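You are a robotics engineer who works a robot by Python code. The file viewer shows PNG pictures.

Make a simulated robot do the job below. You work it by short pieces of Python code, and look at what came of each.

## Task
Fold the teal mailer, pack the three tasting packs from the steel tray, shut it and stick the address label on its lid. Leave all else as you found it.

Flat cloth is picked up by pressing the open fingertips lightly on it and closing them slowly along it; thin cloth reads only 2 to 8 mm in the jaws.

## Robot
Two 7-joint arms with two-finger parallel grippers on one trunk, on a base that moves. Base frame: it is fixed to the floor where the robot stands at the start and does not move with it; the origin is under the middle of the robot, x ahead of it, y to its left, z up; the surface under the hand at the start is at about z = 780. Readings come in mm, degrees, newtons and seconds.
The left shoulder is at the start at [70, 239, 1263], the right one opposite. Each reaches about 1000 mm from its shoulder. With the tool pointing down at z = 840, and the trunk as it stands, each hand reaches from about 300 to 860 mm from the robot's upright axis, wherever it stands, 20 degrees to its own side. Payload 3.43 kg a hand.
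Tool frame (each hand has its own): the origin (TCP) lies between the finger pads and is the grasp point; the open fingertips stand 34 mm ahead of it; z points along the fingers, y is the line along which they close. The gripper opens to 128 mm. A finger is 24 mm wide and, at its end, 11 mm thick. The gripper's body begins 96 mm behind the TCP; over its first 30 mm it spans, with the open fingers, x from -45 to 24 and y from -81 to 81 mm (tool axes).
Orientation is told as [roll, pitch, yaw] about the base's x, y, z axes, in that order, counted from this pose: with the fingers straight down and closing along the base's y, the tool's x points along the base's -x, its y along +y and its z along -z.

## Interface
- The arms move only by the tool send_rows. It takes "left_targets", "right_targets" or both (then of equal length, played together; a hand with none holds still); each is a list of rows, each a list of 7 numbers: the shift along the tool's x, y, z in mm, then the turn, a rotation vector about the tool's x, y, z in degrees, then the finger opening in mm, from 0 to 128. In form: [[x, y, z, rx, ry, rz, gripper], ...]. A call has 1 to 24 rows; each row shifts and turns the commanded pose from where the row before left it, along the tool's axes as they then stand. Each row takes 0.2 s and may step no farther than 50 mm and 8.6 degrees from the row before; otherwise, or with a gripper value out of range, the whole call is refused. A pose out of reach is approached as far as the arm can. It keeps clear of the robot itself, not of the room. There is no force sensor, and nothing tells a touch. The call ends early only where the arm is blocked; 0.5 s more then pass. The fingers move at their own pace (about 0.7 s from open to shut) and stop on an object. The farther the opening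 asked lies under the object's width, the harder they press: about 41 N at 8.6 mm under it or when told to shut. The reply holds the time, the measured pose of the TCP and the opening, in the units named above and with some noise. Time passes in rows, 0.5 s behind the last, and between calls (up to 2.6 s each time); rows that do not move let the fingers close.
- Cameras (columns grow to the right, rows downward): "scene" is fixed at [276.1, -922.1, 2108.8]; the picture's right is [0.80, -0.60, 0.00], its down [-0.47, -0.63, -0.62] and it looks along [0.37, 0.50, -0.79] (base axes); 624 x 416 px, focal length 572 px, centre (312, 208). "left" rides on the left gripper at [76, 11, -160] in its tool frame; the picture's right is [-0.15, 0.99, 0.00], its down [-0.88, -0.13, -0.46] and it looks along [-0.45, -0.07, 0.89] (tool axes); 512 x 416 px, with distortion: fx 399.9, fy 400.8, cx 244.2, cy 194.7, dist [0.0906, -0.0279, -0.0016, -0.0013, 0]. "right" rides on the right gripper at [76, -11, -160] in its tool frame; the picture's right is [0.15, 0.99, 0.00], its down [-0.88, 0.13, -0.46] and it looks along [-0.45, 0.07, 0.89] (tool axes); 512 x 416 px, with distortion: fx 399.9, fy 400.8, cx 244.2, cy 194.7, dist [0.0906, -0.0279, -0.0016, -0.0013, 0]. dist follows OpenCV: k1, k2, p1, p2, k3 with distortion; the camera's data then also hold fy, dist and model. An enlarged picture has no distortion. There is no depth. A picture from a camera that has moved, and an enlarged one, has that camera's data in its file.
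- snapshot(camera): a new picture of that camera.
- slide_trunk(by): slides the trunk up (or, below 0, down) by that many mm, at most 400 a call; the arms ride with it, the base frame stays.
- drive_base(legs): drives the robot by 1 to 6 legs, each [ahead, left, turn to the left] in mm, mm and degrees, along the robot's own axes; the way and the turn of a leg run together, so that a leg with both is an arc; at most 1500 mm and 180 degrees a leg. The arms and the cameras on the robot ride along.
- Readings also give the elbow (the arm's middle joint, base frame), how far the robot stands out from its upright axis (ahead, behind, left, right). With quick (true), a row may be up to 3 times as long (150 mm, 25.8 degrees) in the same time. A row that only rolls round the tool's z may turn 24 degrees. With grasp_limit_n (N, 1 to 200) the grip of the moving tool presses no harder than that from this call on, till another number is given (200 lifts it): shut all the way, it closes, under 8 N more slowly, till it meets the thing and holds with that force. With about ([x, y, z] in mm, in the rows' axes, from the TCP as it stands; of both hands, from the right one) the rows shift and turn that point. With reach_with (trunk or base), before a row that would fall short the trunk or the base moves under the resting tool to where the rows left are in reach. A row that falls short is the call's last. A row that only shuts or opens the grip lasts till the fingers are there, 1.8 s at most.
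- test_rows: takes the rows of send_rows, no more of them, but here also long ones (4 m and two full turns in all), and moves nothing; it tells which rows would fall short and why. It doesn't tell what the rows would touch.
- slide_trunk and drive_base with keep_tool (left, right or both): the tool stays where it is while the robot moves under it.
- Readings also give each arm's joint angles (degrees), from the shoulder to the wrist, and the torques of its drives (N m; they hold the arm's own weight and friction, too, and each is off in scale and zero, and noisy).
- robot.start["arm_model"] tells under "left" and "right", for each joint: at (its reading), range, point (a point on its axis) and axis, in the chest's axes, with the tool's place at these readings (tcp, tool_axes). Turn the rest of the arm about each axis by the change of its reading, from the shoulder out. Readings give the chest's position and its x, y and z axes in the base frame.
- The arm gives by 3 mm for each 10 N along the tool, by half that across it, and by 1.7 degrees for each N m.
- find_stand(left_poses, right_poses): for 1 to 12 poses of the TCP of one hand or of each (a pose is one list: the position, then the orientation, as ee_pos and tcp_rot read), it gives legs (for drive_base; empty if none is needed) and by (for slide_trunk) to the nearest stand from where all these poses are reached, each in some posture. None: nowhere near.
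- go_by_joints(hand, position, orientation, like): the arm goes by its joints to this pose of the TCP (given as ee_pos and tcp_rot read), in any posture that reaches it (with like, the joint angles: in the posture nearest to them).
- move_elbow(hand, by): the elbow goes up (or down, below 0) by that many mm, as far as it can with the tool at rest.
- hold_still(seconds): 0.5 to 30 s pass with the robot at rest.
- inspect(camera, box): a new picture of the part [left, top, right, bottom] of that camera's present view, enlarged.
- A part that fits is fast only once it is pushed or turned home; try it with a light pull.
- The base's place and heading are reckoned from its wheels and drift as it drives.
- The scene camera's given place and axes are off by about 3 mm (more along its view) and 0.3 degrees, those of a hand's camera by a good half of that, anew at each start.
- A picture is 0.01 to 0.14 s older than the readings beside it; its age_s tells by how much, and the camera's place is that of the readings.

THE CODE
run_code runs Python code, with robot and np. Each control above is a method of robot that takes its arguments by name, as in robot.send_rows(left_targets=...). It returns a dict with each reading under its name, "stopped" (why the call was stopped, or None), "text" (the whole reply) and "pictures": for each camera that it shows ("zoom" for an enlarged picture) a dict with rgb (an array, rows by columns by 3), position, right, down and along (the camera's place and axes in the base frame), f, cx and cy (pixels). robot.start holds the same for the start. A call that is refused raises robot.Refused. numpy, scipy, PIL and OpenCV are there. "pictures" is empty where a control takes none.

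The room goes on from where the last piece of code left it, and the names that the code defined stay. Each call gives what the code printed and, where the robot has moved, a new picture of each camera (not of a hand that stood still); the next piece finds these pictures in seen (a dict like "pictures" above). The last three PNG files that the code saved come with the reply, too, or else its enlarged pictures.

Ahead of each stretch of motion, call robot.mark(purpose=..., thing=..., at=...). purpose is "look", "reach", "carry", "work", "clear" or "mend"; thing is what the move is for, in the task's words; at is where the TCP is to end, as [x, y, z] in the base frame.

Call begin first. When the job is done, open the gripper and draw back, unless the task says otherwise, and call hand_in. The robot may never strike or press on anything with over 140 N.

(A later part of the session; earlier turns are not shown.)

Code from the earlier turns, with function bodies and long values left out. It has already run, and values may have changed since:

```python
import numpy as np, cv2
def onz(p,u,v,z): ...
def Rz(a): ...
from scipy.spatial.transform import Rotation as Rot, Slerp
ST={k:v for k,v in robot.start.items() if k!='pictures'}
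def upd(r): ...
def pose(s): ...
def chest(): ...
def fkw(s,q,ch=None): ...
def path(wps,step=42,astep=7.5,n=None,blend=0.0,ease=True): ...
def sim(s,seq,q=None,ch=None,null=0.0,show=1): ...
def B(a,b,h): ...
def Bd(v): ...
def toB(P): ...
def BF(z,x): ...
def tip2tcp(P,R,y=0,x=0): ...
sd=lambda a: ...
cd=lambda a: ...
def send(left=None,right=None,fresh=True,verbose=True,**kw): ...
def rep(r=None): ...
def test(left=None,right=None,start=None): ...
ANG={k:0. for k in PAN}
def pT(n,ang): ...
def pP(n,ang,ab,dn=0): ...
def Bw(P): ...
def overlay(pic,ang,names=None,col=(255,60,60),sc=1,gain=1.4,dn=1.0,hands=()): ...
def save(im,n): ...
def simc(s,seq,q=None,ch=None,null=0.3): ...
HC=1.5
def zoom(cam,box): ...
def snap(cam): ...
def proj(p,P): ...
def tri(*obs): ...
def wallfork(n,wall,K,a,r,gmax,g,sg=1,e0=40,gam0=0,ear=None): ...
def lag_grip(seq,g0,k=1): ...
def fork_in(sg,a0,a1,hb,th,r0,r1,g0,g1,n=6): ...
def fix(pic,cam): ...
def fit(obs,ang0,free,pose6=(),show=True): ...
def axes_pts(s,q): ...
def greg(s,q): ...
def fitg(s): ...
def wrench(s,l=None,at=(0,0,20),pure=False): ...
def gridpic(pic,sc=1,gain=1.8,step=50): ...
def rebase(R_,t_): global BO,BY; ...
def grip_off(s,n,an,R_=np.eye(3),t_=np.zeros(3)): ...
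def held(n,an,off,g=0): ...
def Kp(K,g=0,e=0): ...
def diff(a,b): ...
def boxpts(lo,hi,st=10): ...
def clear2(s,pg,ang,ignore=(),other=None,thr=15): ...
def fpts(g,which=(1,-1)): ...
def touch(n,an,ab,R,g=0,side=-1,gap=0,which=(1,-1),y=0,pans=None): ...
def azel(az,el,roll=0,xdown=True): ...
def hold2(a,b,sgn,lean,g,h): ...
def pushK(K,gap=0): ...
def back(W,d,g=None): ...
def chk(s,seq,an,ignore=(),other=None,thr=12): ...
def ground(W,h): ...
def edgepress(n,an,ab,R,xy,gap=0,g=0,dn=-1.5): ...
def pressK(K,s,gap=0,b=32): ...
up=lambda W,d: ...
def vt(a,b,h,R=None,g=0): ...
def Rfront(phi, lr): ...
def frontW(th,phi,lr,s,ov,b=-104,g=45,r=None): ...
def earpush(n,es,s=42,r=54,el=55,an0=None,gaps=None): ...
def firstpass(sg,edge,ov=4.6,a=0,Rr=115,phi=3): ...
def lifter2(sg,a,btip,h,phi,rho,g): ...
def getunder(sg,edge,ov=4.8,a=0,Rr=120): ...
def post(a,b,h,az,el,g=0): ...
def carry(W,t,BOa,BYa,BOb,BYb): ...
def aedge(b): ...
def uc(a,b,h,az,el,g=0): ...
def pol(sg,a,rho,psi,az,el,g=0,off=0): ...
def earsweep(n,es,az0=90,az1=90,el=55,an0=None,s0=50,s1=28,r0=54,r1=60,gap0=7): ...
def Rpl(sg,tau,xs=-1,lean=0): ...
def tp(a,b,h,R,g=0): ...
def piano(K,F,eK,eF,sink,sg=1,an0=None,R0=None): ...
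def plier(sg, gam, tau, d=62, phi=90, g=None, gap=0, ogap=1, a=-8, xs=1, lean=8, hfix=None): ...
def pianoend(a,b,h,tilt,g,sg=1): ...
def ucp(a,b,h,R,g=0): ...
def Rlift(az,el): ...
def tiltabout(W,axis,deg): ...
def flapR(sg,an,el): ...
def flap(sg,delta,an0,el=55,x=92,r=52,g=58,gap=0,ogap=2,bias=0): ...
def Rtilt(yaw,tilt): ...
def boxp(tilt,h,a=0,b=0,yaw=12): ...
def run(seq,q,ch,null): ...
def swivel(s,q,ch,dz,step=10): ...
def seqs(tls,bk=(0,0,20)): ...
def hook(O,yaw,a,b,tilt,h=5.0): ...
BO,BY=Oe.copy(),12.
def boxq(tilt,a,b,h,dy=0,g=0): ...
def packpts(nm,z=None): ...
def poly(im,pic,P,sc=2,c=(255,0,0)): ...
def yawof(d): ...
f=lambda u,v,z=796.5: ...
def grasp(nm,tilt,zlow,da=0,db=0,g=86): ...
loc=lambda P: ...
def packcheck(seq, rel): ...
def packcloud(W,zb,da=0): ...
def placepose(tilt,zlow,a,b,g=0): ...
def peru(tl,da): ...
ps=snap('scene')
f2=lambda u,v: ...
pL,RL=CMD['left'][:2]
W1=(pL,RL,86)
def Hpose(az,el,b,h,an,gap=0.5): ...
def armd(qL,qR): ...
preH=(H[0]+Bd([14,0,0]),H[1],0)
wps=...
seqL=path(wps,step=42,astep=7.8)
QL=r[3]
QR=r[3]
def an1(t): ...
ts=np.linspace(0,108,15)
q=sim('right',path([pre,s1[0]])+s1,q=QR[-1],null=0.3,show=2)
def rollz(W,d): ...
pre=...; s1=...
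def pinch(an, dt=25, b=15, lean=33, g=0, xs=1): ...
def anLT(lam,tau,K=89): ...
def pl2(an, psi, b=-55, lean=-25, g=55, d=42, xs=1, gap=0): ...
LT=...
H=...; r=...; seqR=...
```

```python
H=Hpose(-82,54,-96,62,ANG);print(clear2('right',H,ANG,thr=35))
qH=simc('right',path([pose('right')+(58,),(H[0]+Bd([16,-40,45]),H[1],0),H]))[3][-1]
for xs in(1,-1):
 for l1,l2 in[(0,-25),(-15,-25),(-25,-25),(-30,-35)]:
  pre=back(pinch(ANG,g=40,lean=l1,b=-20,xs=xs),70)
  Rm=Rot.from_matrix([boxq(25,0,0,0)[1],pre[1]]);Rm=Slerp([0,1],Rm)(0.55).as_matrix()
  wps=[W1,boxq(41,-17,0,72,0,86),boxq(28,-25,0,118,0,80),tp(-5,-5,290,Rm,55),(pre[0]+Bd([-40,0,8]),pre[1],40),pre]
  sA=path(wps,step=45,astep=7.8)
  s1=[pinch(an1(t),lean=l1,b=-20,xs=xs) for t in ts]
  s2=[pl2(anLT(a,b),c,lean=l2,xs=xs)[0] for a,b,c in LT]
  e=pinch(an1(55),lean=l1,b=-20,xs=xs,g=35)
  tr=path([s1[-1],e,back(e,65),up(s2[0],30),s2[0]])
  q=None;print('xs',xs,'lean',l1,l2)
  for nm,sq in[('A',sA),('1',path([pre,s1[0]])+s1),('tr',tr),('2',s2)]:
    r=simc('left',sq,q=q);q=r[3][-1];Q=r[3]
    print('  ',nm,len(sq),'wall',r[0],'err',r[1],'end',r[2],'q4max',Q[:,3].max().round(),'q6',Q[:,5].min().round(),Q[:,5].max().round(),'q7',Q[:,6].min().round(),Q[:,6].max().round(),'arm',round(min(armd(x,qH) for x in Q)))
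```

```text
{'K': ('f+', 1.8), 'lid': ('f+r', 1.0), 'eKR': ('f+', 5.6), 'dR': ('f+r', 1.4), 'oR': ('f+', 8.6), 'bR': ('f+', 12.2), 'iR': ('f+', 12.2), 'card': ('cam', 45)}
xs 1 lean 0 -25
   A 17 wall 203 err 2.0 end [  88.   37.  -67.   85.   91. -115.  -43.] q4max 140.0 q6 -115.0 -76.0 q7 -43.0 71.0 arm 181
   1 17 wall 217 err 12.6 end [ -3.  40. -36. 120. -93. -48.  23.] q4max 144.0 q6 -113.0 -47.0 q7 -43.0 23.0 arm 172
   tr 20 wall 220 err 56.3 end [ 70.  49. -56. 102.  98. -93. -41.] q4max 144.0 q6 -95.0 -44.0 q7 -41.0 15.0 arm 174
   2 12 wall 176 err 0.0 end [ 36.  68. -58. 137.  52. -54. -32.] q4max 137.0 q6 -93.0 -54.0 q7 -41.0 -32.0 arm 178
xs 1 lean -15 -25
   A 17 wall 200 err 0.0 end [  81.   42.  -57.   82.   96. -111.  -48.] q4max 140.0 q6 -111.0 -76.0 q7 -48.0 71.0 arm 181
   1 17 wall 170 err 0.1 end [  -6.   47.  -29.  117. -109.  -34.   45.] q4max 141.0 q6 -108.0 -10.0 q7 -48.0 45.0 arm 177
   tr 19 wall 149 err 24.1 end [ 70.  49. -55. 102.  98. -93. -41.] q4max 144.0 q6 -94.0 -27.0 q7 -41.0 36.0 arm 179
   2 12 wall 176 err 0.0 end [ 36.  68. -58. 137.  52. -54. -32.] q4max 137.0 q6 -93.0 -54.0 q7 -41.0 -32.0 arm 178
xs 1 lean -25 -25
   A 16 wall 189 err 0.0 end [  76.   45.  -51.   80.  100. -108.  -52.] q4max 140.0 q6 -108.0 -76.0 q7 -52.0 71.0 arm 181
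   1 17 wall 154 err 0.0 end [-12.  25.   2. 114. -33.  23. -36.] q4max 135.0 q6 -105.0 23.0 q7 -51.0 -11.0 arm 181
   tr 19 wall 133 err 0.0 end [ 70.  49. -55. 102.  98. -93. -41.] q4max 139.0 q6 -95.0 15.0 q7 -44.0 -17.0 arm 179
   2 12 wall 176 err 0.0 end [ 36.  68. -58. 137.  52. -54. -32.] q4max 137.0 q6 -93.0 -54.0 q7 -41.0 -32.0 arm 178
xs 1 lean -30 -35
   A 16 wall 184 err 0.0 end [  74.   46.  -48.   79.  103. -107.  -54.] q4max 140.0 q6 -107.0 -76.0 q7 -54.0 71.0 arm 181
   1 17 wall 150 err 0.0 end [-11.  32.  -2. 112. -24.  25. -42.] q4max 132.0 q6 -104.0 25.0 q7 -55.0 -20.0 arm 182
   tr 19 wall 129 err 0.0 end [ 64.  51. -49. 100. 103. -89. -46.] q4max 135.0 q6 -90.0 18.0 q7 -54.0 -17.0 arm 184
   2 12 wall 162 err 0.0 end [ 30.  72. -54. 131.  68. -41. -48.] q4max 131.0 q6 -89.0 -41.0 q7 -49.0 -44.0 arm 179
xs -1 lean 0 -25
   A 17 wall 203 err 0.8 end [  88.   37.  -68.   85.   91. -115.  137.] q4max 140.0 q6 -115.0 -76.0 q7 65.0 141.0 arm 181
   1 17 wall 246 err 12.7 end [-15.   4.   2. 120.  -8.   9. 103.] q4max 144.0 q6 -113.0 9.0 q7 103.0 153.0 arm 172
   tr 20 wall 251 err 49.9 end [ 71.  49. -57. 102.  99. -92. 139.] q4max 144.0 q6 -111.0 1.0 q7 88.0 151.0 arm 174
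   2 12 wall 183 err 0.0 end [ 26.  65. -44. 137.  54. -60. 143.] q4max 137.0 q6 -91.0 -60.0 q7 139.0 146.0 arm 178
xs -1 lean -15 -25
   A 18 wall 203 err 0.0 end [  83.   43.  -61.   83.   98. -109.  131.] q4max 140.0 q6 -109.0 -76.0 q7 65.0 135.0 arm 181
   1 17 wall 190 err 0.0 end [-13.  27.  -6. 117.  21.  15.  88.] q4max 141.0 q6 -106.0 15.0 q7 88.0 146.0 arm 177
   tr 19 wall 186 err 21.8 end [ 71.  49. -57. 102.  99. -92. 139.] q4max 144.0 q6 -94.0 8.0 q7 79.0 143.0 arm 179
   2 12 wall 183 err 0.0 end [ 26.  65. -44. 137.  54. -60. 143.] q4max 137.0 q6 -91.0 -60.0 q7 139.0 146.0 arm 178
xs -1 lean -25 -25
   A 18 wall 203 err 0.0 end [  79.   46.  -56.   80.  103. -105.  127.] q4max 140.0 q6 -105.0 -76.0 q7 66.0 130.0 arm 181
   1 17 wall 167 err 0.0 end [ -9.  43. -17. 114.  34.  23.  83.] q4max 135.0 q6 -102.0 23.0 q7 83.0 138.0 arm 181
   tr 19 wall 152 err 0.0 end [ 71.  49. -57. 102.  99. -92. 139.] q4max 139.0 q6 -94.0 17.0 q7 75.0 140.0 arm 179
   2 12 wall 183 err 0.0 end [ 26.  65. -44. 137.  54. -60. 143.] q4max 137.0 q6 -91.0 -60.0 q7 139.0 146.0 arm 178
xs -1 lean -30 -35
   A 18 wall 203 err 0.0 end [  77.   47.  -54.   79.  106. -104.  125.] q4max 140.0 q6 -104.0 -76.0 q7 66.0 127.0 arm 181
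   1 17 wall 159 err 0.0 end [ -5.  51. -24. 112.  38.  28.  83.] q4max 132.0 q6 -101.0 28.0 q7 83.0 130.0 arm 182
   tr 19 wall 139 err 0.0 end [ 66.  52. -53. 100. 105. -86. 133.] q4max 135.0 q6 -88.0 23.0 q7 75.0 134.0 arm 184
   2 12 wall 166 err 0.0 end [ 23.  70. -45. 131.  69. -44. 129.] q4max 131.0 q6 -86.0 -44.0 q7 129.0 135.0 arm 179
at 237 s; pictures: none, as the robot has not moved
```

```python
c0,C0=chest()
def trial(dx,dy,dz,l1,l2,xs,b1=-20):
  ch=(c0+[dx,dy,dz],C0)
  pre=back(pinch(ANG,g=40,lean=l1,b=b1,xs=xs),70)
  Rm=Rot.from_matrix([boxq(25,0,0,0)[1],pre[1]]);Rm=Slerp([0,1],Rm)(0.55).as_matrix()
  wps=[W1,boxq(41,-17,0,72,0,86),boxq(28,-25,0,118,0,80),tp(-5,-5,290,Rm,55),(pre[0]+Bd([-40,0,8]),pre[1],40),pre]
  sA=path(wps,step=45,astep=7.8)
  s1=[pinch(an1(t),lean=l1,b=b1,xs=xs) for t in ts]
  s2=[pl2(anLT(a,b),c,lean=l2,xs=xs)[0] for a,b,c in LT]
  e=pinch(an1(55),lean=l1,b=b1,xs=xs,g=35)
  tr=path([s1[-1],e,back(e,60),up(s2[0],30),s2[0]])
  q=None;print('d',dx,dy,dz,'xs',xs,'lean',l1,l2,'H',simc('right',[H]*4,q=qH,ch=ch)[1:3])
  for nm,sq in[('A',[W1]*4+sA),('1',path([pre,s1[0]])+s1),('tr',tr),('2',s2)]:
    r=simc('left',sq,q=q,ch=ch);q=r[3][-1];Q=r[3]
    print('  ',nm,len(sq),'wall',r[0],'err',r[1],'end',r[2],'q4max',Q[:,3].max().round(),'q6',Q[:,5].min().round(),Q[:,5].max().round(),'q7',Q[:,6].min().round(),Q[:,6].max().round())
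trial(0,0,120,0,-15,1)
trial(0,0,170,0,-10,1)
trial(-70,0,60,0,-10,1)
trial(-70,0,0,-5,-10,1)
trial(0,0,150,-5,-10,-1)
```

```text
d 0 0 120 xs 1 lean 0 -15 H (np.float64(0.0), array([  65.,    2., -100.,   57.,  -76.,   42.,  126.]))
   A 21 wall 218 err 0.1 end [  77.   38.  -68.   88.   83. -107.  -45.] q4max 130.0 q6 -107.0 -57.0 q7 -45.0 76.0
   1 17 wall 227 err 0.0 end [   0.   38.  -47.   99. -107.  -58.   41.] q4max 135.0 q6 -105.0 -45.0 q7 -45.0 41.0
   tr 19 wall 223 err 11.3 end [ 64.  46. -64. 103.  84. -89. -40.] q4max 144.0 q6 -90.0 -45.0 q7 -40.0 36.0
   2 12 wall 214 err 0.0 end [ 30.  59. -67. 129.  29. -59. -24.] q4max 131.0 q6 -89.0 -59.0 q7 -40.0 -24.0
d 0 0 170 xs 1 lean 0 -10 H (np.float64(0.0), array([ 60.,  -1., -98.,  47., -73.,  42., 117.]))
   A 21 wall 223 err 0.1 end [  72.   38.  -69.   87.   80. -103.  -46.] q4max 126.0 q6 -103.0 -51.0 q7 -46.0 78.0
   1 17 wall 235 err 0.0 end [   3.   35.  -51.   89. -111.  -64.   48.] q4max 130.0 q6 -101.0 -45.0 q7 -47.0 48.0
   tr 19 wall 226 err 0.0 end [ 62.  44. -68. 102.  77. -88. -39.] q4max 140.0 q6 -90.0 -44.0 q7 -39.0 43.0
   2 12 wall 235 err 0.0 end [ 27.  54. -69. 124.  21. -62. -21.] q4max 127.0 q6 -88.0 -62.0 q7 -39.0 -21.0
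d -70 0 60 xs 1 lean 0 -10 H (np.float64(0.0), array([ 70.,  -3., -95.,  41., -68.,  52., 115.]))
   A 21 wall 229 err 0.1 end [  83.   29.  -65.   68.   79. -112.  -56.] q4max 124.0 q6 -113.0 -62.0 q7 -56.0 68.0
   1 17 wall 234 err 0.0 end [   6.   36.  -41.  102. -100.  -48.   35.] q4max 130.0 q6 -111.0 -40.0 q7 -56.0 35.0
   tr 19 wall 229 err 0.0 end [ 74.  38. -64.  89.  84. -98. -44.] q4max 139.0 q6 -99.0 -40.0 q7 -44.0 28.0
   2 12 wall 234 err 0.0 end [ 44.  55. -68. 126.  39. -70. -25.] q4max 126.0 q6 -98.0 -70.0 q7 -44.0 -25.0
d -70 0 0 xs 1 lean -5 -10 H (np.float64(0.0), array([ 75.,   0., -96.,  51., -67.,  52., 123.]))
   A 21 wall 217 err 2.0 end [  87.   30.  -62.   65.   84. -115.  -57.] q4max 129.0 q6 -115.0 -68.0 q7 -57.0 67.0
   1 17 wall 212 err 0.0 end [  3.  37. -31. 111. -97. -35.  31.] q4max 134.0 q6 -114.0 -31.0 q7 -56.0 31.0
   tr 19 wall 205 err 0.0 end [  79.   38.  -63.   89.   87. -102.  -43.] q4max 140.0 q6 -103.0 -33.0 q7 -43.0 21.0
   2 12 wall 229 err 0.0 end [ 50.  56. -66. 131.  46. -75. -24.] q4max 131.0 q6 -102.0 -75.0 q7 -43.0 -24.0
d 0 0 150 xs -1 lean -5 -10 H (np.float64(0.0), array([ 62.,   0., -99.,  51., -74.,  42., 121.]))
   A 21 wall 239 err 0.1 end [  70.   39.  -62.   87.   82. -105.  132.] q4max 128.0 q6 -108.0 -54.0 q7 56.0 135.0
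   1 17 wall 245 err 0.1 end [-12.  17. -12.  93.  22.  37.  80.] q4max 131.0 q6 -103.0 37.0 q7 80.0 145.0
   tr 19 wall 289 err 0.0 end [ 58.  42. -59. 103.  75. -95. 141.] q4max 141.0 q6 -99.0 31.0 q7 56.0 143.0
   2 12 wall 245 err 0.0 end [  9.  46. -42. 127.  25. -72. 141.] q4max 129.0 q6 -94.0 -72.0 q7 141.0 151.0
at 237 s; pictures: none, as the robot has not moved
```

```python
robot.mark(purpose='clear',thing='PERU tasting pack',at=(pL+[0,0,160]).tolist())
send(left=[W1],fresh=False)
r=upd(robot.slide_trunk(by=160,keep_tool='right'));rep(r)
```

```text
t 238.2 stopped None
["left joints allow a turn about the tool's z of: [290.0, -190.0]"]
left [817.1 -63.  848.2] B [-38.7  -0.5  68.2] rpy [0.1, -45.0, -2.5] g 86.1 err [ 0.4 -2.5  2. ] 0.3deg 
   q [27.3, 61.1, -66.9, 136.8, 3.1, -72.9, 76.7] el [515.1, 254.0, 1059.2] tq [9.87, 13.83, 6.88, 5.59, -1.08, -0.48, 0.12]
right [ 926.7 -408.5 1004.6] B [  87.3 -340.3  224.6] rpy [7.3, -34.9, 97.4] g 57.7 err [228.9   4.   -3.1] 0.2deg 
   q [81.8, 34.0, -86.3, 91.5, -67.1, 68.9, 131.2] el [758.9, -802.5, 1209.9] tq [27.69, -0.58, 10.47, 0.46, 0.45, -0.48, 0.0]
base [323.8, -347.1, -0.5] chest [327.8, -345.7, 1257.6]
t 241.4 stopped None
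left [ 818.1  -62.3 1007.3] B [-37.7   0.3 227.3] rpy [0.1, -44.8, -2.4] g 86.1 err [  1.3  -1.7 161.1] 0.5deg 
   q [27.3, 61.2, -67.2, 136.6, 2.8, -72.6, 77.0] el [517.5, 251.6, 1218.3] tq [11.24, 13.41, 6.81, 5.65, -0.9, -0.66, -0.06]
right [ 927.8 -406.6 1004. ] B [  88.4 -338.4  224. ] rpy [7.3, -34.9, 97.4] g 57.7 err [229.9   6.   -3.7] 0.2deg 
   q [69.2, 30.6, -90.3, 82.3, -72.8, 60.4, 120.6] el [749.9, -779.5, 1284.1] tq [27.96, 0.9, 9.47, 2.08, 0.39, -0.37, 0.06]
base [323.8, -347.1, -0.5] chest [327.7, -344.4, 1419.0]
at 241 s; pictures: scene, left
```

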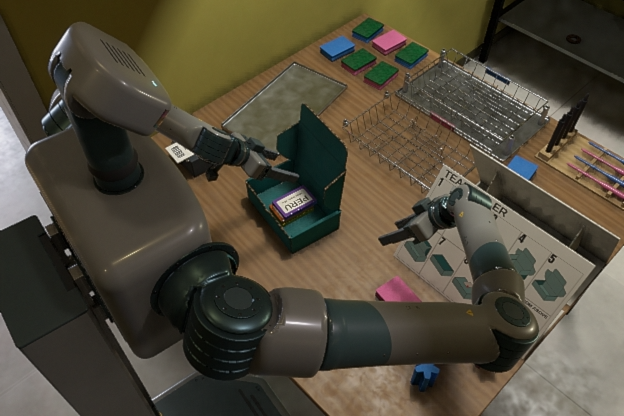

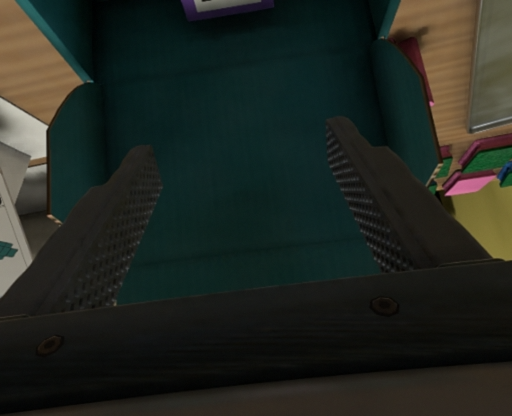

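```python
pl=snap('left');pr=snap('right')
save(overlay(pl,ANG,names=['K','lid','tuck','dL','dR','bL','bR'],sc=2,gain=2.2),'/tmp/a.png')
save(overlay(pr,ANG,names=['K','lid','tuck','dL','dR','oR','F'],sc=2,gain=2.0),'/tmp/b.png')
uv=proj(ps,B(20,0,130)[None]);u,v=uv[0]
z=zoom('scene',[u-120,v-85,u+120,v+75])
save(gridpic(z,2,1.7),'/tmp/c.png')
```

```text
at 241 s; pictures: a.png, b.png, c.png
```

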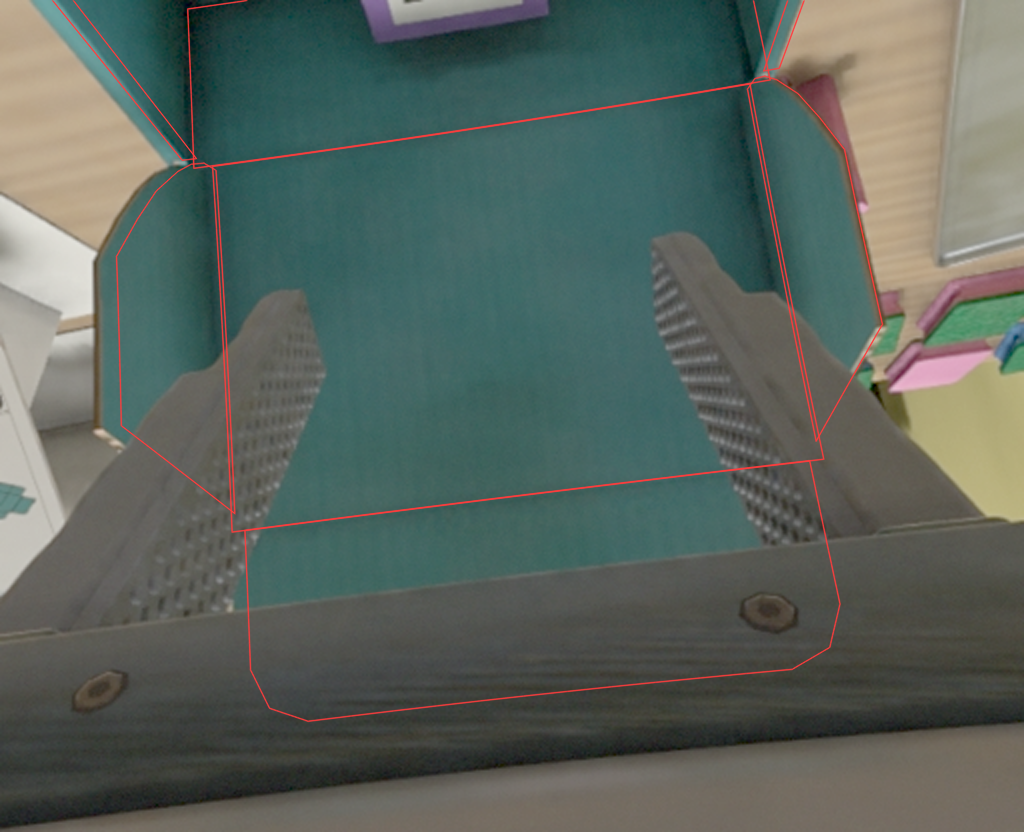

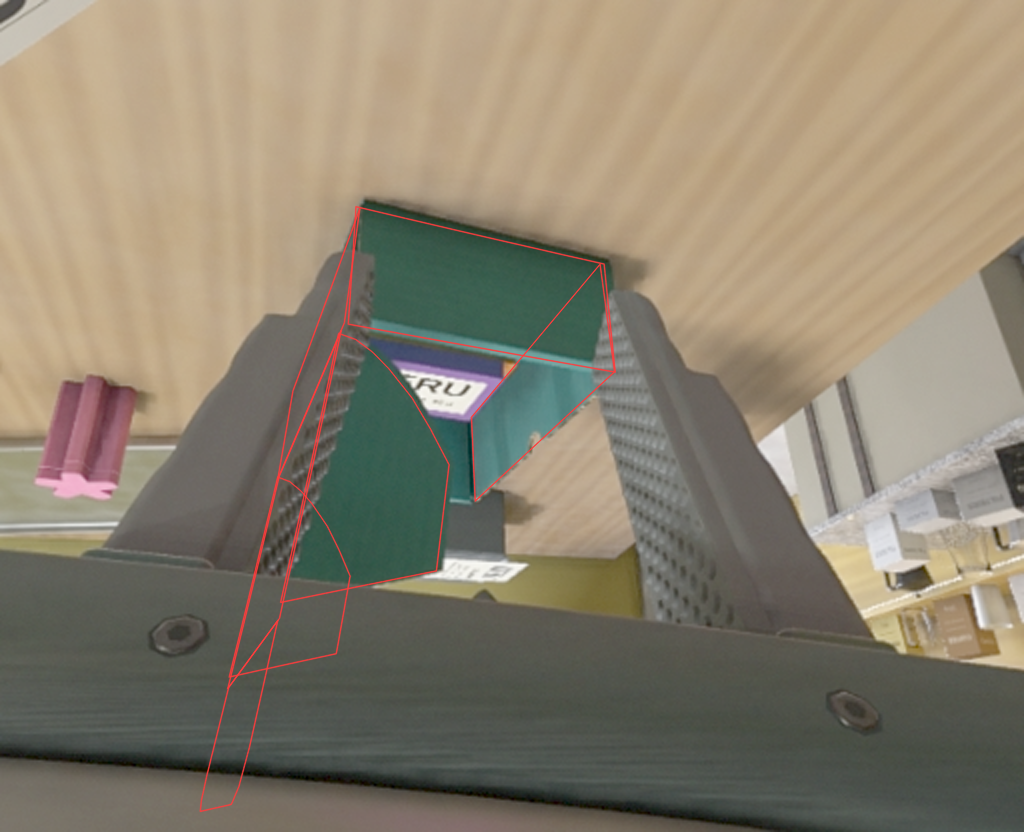

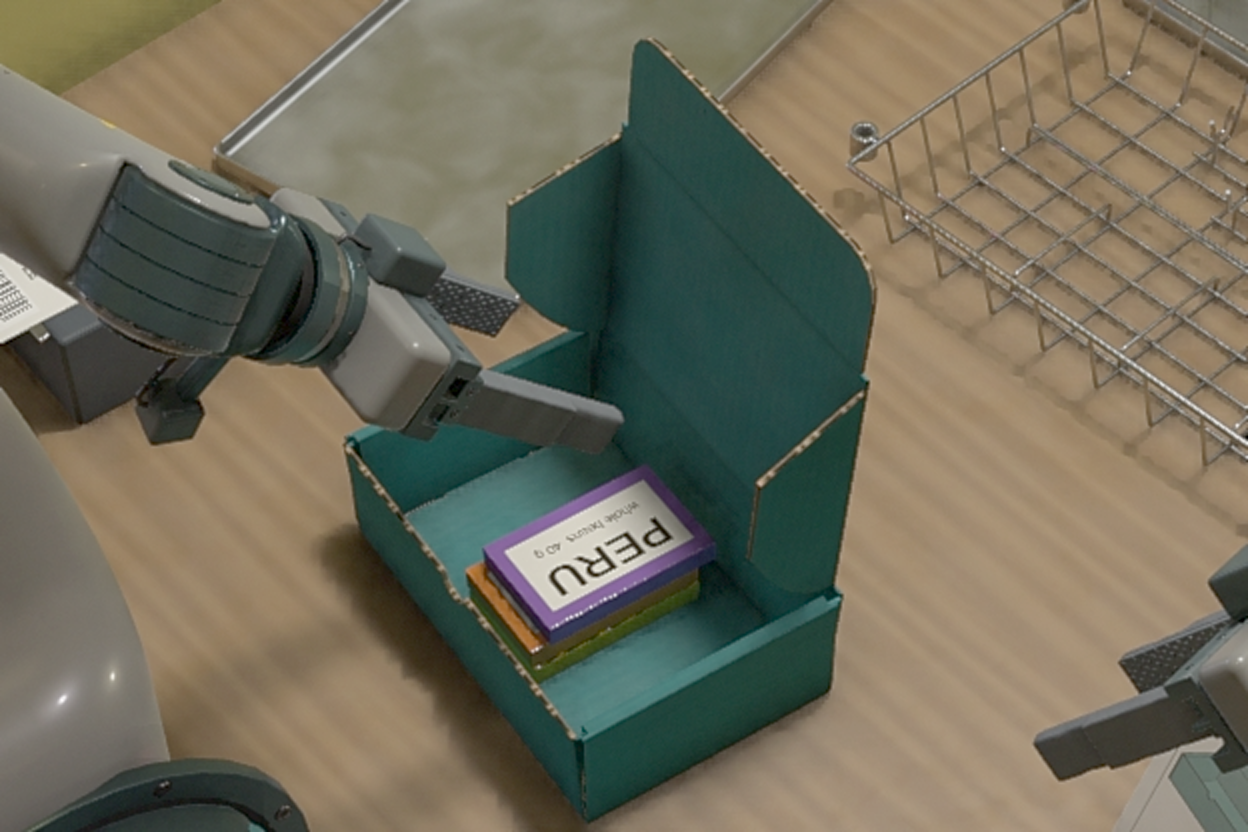

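```python
oS=[(z,*f2(757,485),'dR',(279,-181),0),(z,*f2(751,556),'dR',(223,-181),0),(z,*f2(863,393),'dR',(304,-112.5),0),
    (z,*f2(510,203),'dL',(279,181),0),(z,*f2(507,277),'dL',(223,181),0),(z,*f2(620,136),'dL',(304,112.5),0),
    (z,*f2(866,377),'lid',(311,-112.5),0),(z,*f2(625,125),'lid',(311,112.5),0),
    (z,*f2(590,820),'base',(-80,-123.5),-1.5),(z,*f2(831,692),'base',(80.7,-123.5),-1.5),(z,*f2(581,739),'F',(-157.5,-120.5),0),(z,*f2(349,442),'F',(-157.5,120.5),0)]
fit(oS,ANG,['dR','dL','lid','F'],['a','b','rz'])
oL=[(pl,*f2(97,262),'dR',(223,-181),0),(pl,*f2(98,432),'dR',(279,-181),0),(pl,*f2(846,152),'dL',(223,181),0),(pl,*f2(884,325),'dL',(279,181),0),
    (pl,*f2(186,160),'bR',(76.3,-207.5),-1.5),(pl,*f2(767,73),'bL',(76.3,207.5),-1.5)]
oR=[(pr,*f2(449,466),'dR',(223,-181),-1.5),(pr,*f2(439,571),'dR',(279,-181),-1.5),(pr,*f2(363,200),'base',(80.7,-123.5),-1.5),(pr,*f2(609,259),'base',(-80.7,-123.5),-1.5),(pr,*f2(476,499),'F',(-157.5,120.5),0)]
res=fit(oL+oR,ANG,['dR','dL','lid'],['a','b','rz'])
for nm,box,cam in[('a',[60,55,130,112],'left'),('b',[350,10,420,67],'left')]:
    save(gridpic(zoom(cam,box),2,2.5),'/tmp/%s.png'%nm)
uv=proj(ps,B(70,-115,90)[None]);u,v=uv[0]
save(gridpic(zoom('scene',[u-36,v-26,u+36,v+22]),2,2.2),'/tmp/c.png')
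```

```text
{'dR': 84.1, 'dL': 86.6, 'lid': -2.3, 'F': 88.1, 'a': -2.6, 'b': 3.3, 'rz': -0.3} res [0.5 2.7 2.  1.1 2.1 2.6 2.9 2.  1.9 2.5 2.1 1.1]
{'dR': 81.2, 'dL': 86.9, 'lid': -4.5, 'a': -1.9, 'b': -1.1, 'rz': -0.3} res [0.3 1.6 0.6 1.4 1.3 2.1 3.2 1.1 1.1 0.7 1.8]
at 241 s; pictures: a.png, b.png, c.png
```

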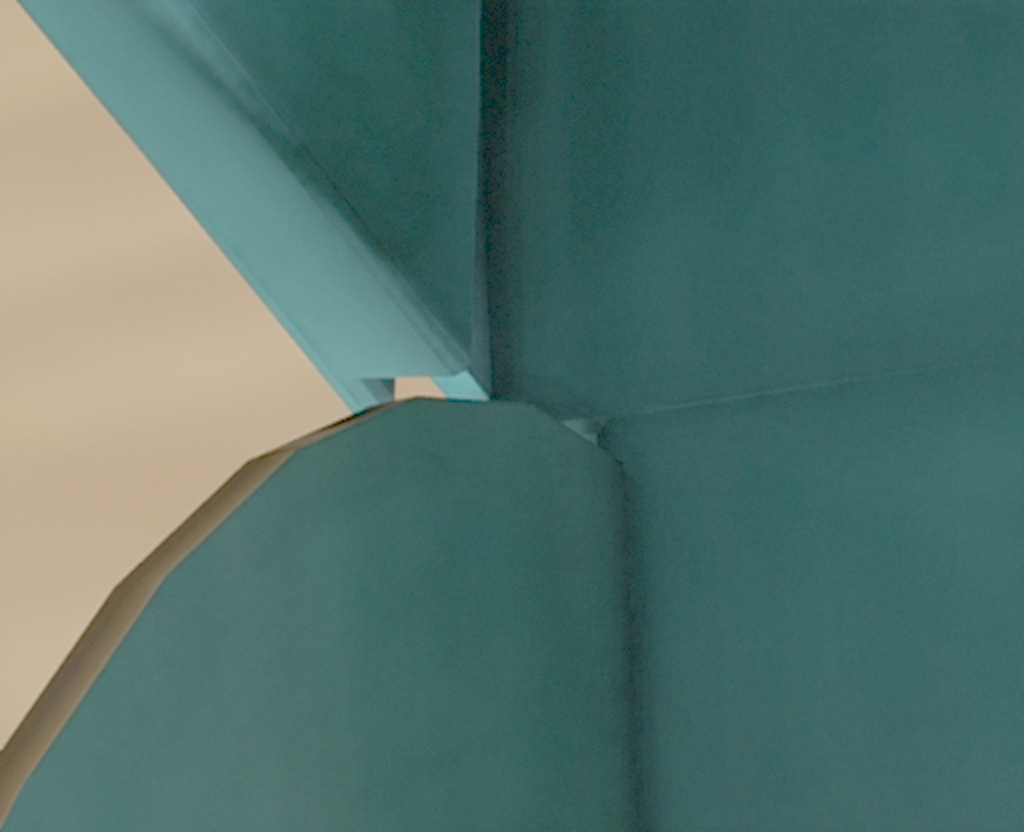

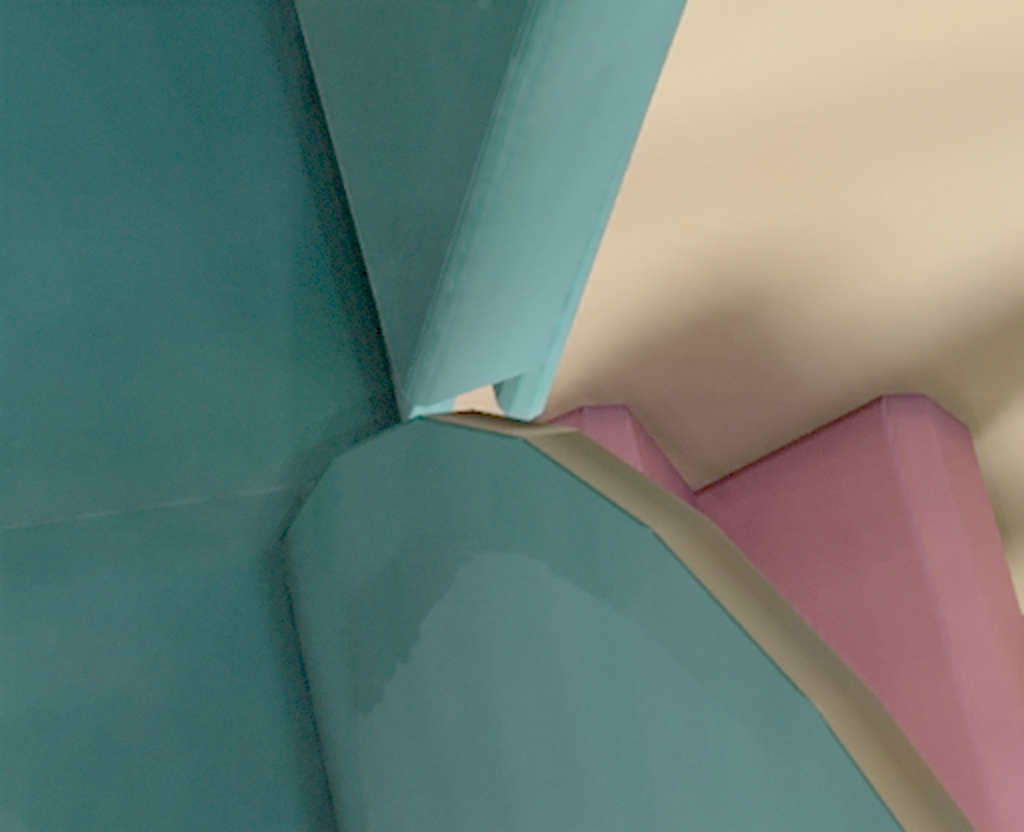

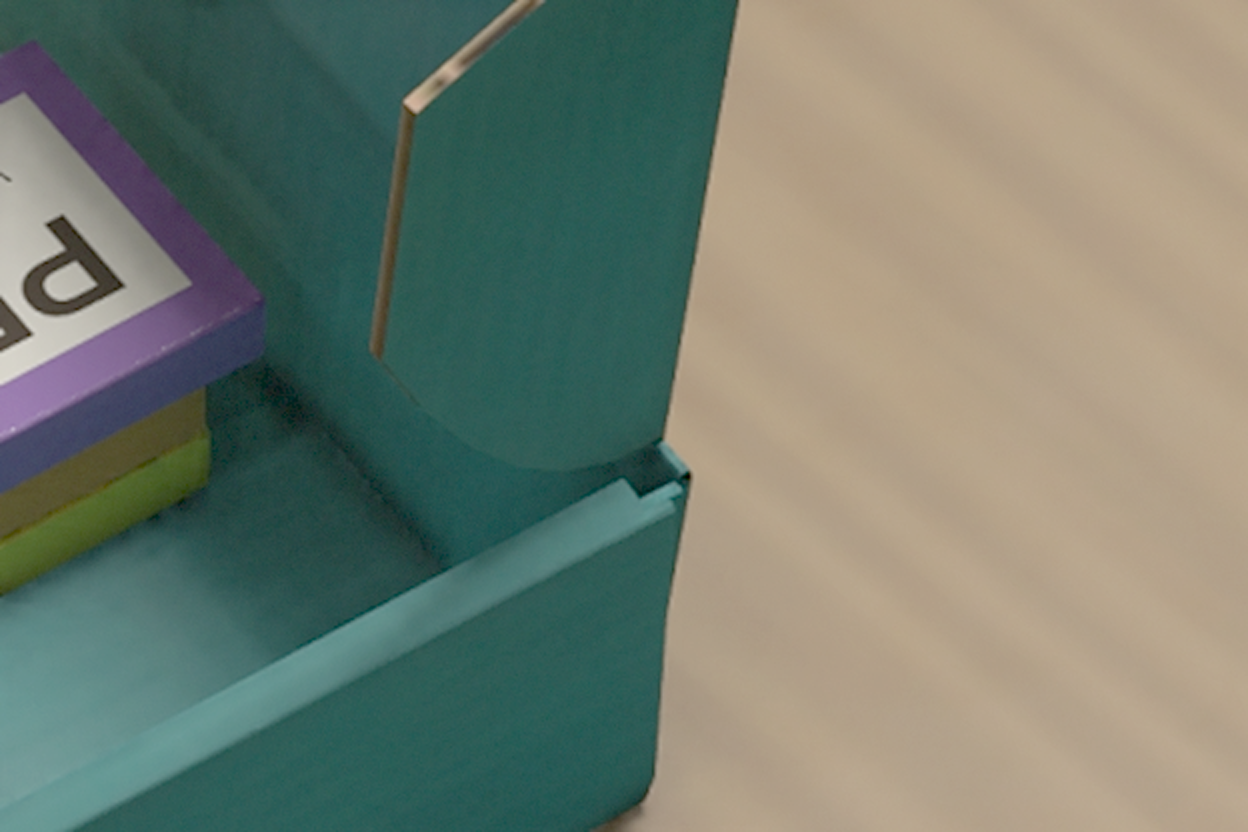

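```python
rebase(Rot.from_euler('z',-0.3,degrees=True).as_matrix(),[-1.5,-0.7,0]);ANG.update(dR=82,dL=87,lid=-4)
H=Hpose(-82,53,-95,62,ANG);preH=(H[0]+Bd([10,0,0]),H[1],0)
pre=back(pinch(ANG,g=44,lean=0,b=-20,xs=1),66)
P0=pose('left')+(86,)
Rm=Slerp([0,1],Rot.from_matrix([P0[1],pre[1]]))
sA=path([P0,tp(10,-6,290,Rm(0.45).as_matrix(),66),tp(62,-14,330,Rm(0.8).as_matrix(),50),pre],step=45,astep=7.6)
sR=path([pose('right')+(58,),(H[0]+Bd([20,-45,50]),H[1],0),preH],n=len(sA))
rl=simc('left',sA);rr=simc('right',sR);print(len(sA),rl[:3],rr[1:3],min(armd(a,b) for a,b in zip(rl[3],rr[3])))
chk('left',sA,ANG,other=sR,thr=20);chk('right',sR,ANG,thr=20)
print(test(left=sA,right=sR))
```

```text
15 (195, np.float64(0.0), array([  73.,   37.,  -69.,   86.,   80., -104.,  -46.])) (np.float64(0.0), array([ 61.,  -1., -99.,  46., -70.,  42., 115.])) 235.9195148945429
  right 8 [ 111. -172.  127.] {'card': ('body', 33)}
  right 11 [ 114. -126.   96.] {'lid': ('f+', 15.6), 'dR': ('f+', 15.6)}
  right 12 [ 111. -113.   82.] {'K': ('f+', 16.6), 'lid': ('f+', 13.5), 'eKR': ('f+', 17.3), 'dR': ('f+', 13.4)}
  right 13 [ 108. -101.   68.] {'K': ('f+', 12.6), 'lid': ('f+r', 9.2), 'eKR': ('f+', 16.1), 'dR': ('f+r', 9.1), 'oR': ('f+', 19.1)}
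  right 14 [107. -95.  62.] {'K': ('f+', 11.7), 'lid': ('f+r', 5.5), 'eKR': ('f+', 15.7), 'dR': ('f+r', 5.6), 'oR': ('f+', 18.7)}
every row is in reach
at 241 s; pictures: scene
```

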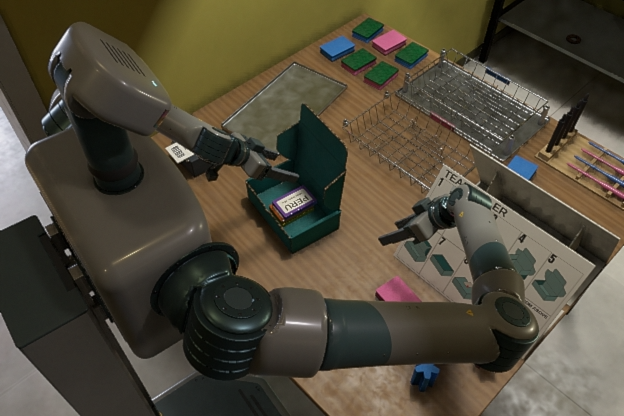

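```python
sR=path([pose('right')+(58,),(H[0]+Bd([4,-75,55]),H[1],0),(H[0]+Bd([15,-28,22]),H[1],0),preH],n=len(sA))
chk('right',sR,ANG,thr=16)
robot.mark(purpose='reach',thing="mailer's tuck flap",at=pre[0].tolist())
send(left=sA,right=sR,fresh=True,grasp_limit_n=200)
pl=snap('left');pr=snap('right')
save(overlay(pl,ANG,names=['K','lid','tuck','dL','dR','F'],sc=2,gain=1.8,dn=0),'/tmp/a.png')
save(overlay(pr,ANG,names=['K','lid','tuck','dR','oR'],sc=2,gain=2.0,dn=-1.5),'/tmp/b.png')
```

```text
right 11 [ 110. -131.   89.] {'lid': ('f+', 15.8), 'dR': ('f+', 15.8)}
  right 12 [ 111. -116.   79.] {'K': ('f+', 15.7), 'lid': ('f+', 13.7), 'dR': ('f+', 13.7)}
  right 13 [ 108. -102.   67.] {'K': ('f+', 12.6), 'lid': ('f+r', 9.9), 'eKR': ('f+', 15.9), 'dR': ('f+r', 9.9)}
  right 14 [107. -95.  62.] {'K': ('f+', 11.7), 'lid': ('f+r', 5.5), 'eKR': ('f+', 15.7), 'dR': ('f+r', 5.6)}
t 246.1 stopped None
["left joints allow a turn about the tool's z of: [120.0, -220.0]", "right joints allow a turn about the tool's z of: [60.0, -290.0]"]
left [ 969.3  -91.6 1136.3] B [116.3 -20.4 356.3] rpy [-6.9, 0.0, -93.2] g 43.9 err [-2.1 -0.4  0.4] 0.3deg 
   q [77.2, 38.8, -76.6, 88.2, 84.6, -99.6, -44.4] el [743.4, 135.4, 1353.2] tq [25.94, 1.13, 9.87, 0.85, -0.25, -0.67, 0.02]
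right [ 956.3 -187.5  870.9] B [ 108.4 -116.9   90.9] rpy [-0.2, -36.8, 95.2] g 0.2 err [-1.2 -1.6  1.7] 0.3deg 
   q [58.3, 0.6, -91.2, 49.5, -80.3, 44.8, 118.8] el [757.7, -561.3, 1195.5] tq [28.04, -4.67, 6.63, 2.76, 0.31, -0.43, 0.03]
base [323.8, -347.1, -0.5] chest [330.3, -344.4, 1420.8]
at 246 s; pictures: scene, right, left, a.png, b.png
```

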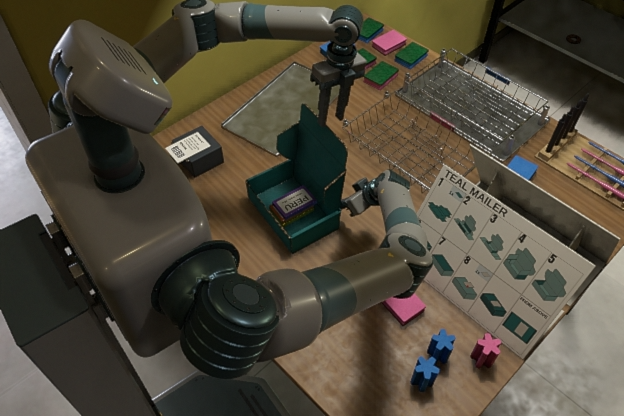

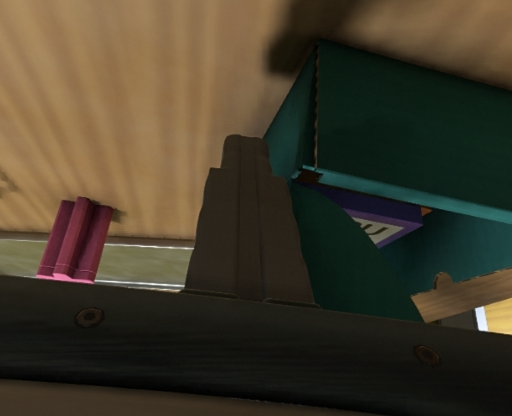

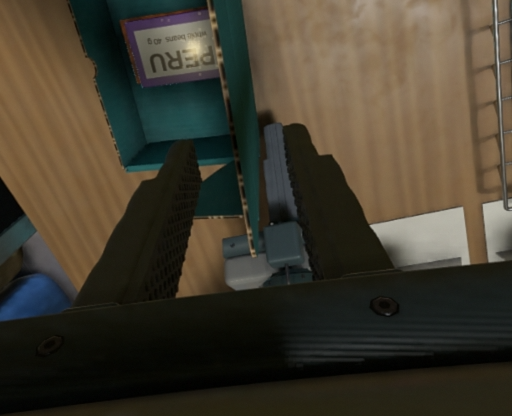

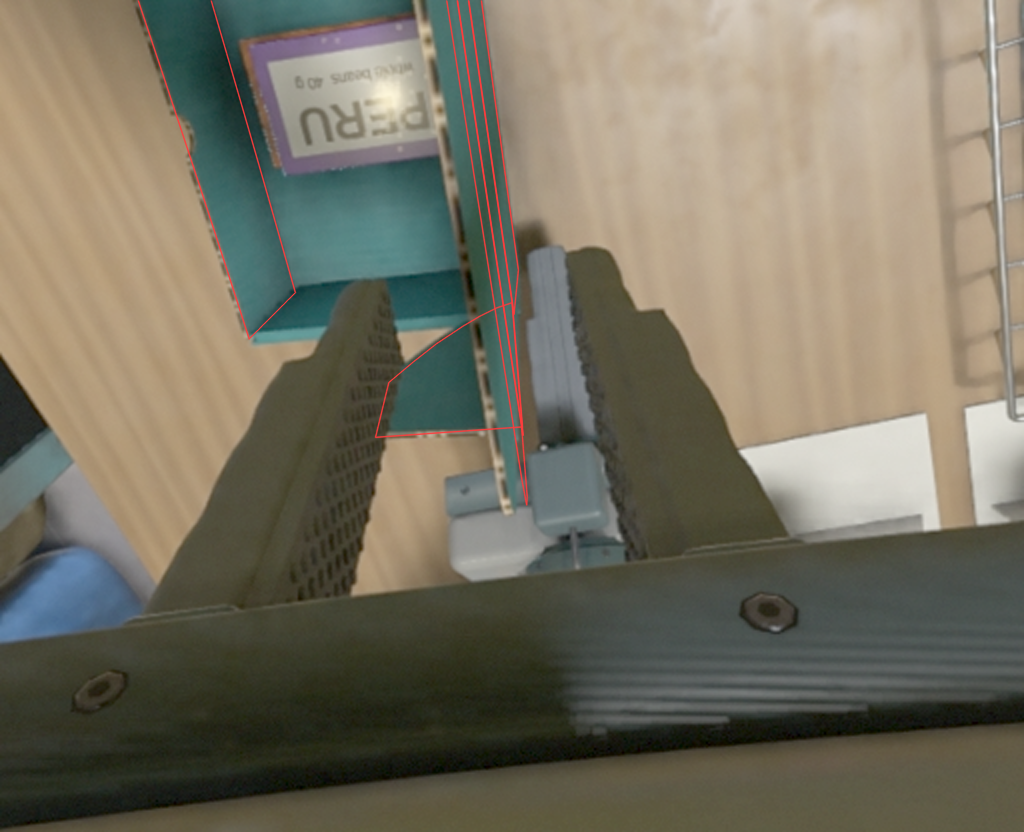

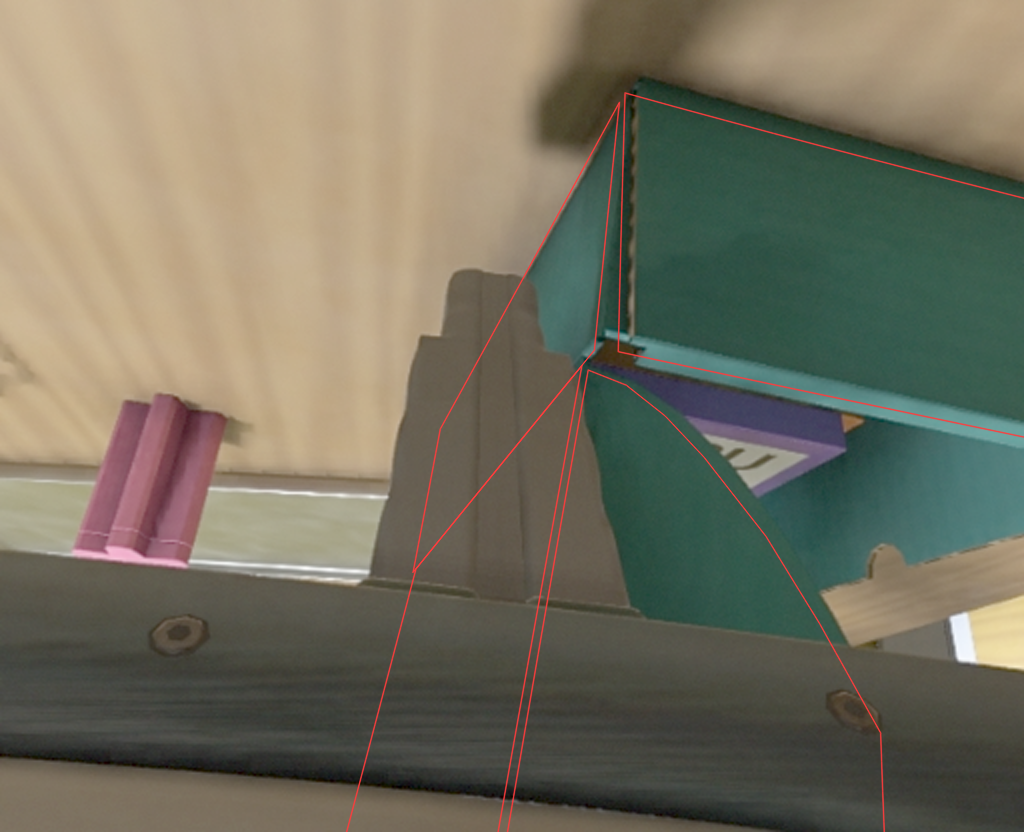

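```python
for u,v in[(425,30),(447,165),(470,300),(492,420)]:
    print((toB(onz(pl,*f2(u,v),780+302.5))).round(1))
print(pP('tuck',ANG,(382,0)),pP('tuck',ANG,(311,0)))
zc=zoom('scene',[410,215,570,355]);save(gridpic(zc,2,1.5),'/tmp/a.png')
zd=zoom('scene',[150,115,240,185]);save(gridpic(zd,2,1.3),'/tmp/b.png')
uv=proj(ps,B(80,-20,230)[None]);u,v=uv[0]
z=zoom('scene',[u-90,v-65,u+90,v+55]);save(gridpic(z,2,1.9),'/tmp/c.png')
```

```text
[105.4  43.9 302.5]
[105.1  12.3 302.5]
[105.1 -25.3 302.5]
[105.5 -64.7 302.5]
[111.65677235   0.         302.32353416] [102.79225028   0.         231.8790862 ]
at 246 s; pictures: a.png, b.png, c.png
```

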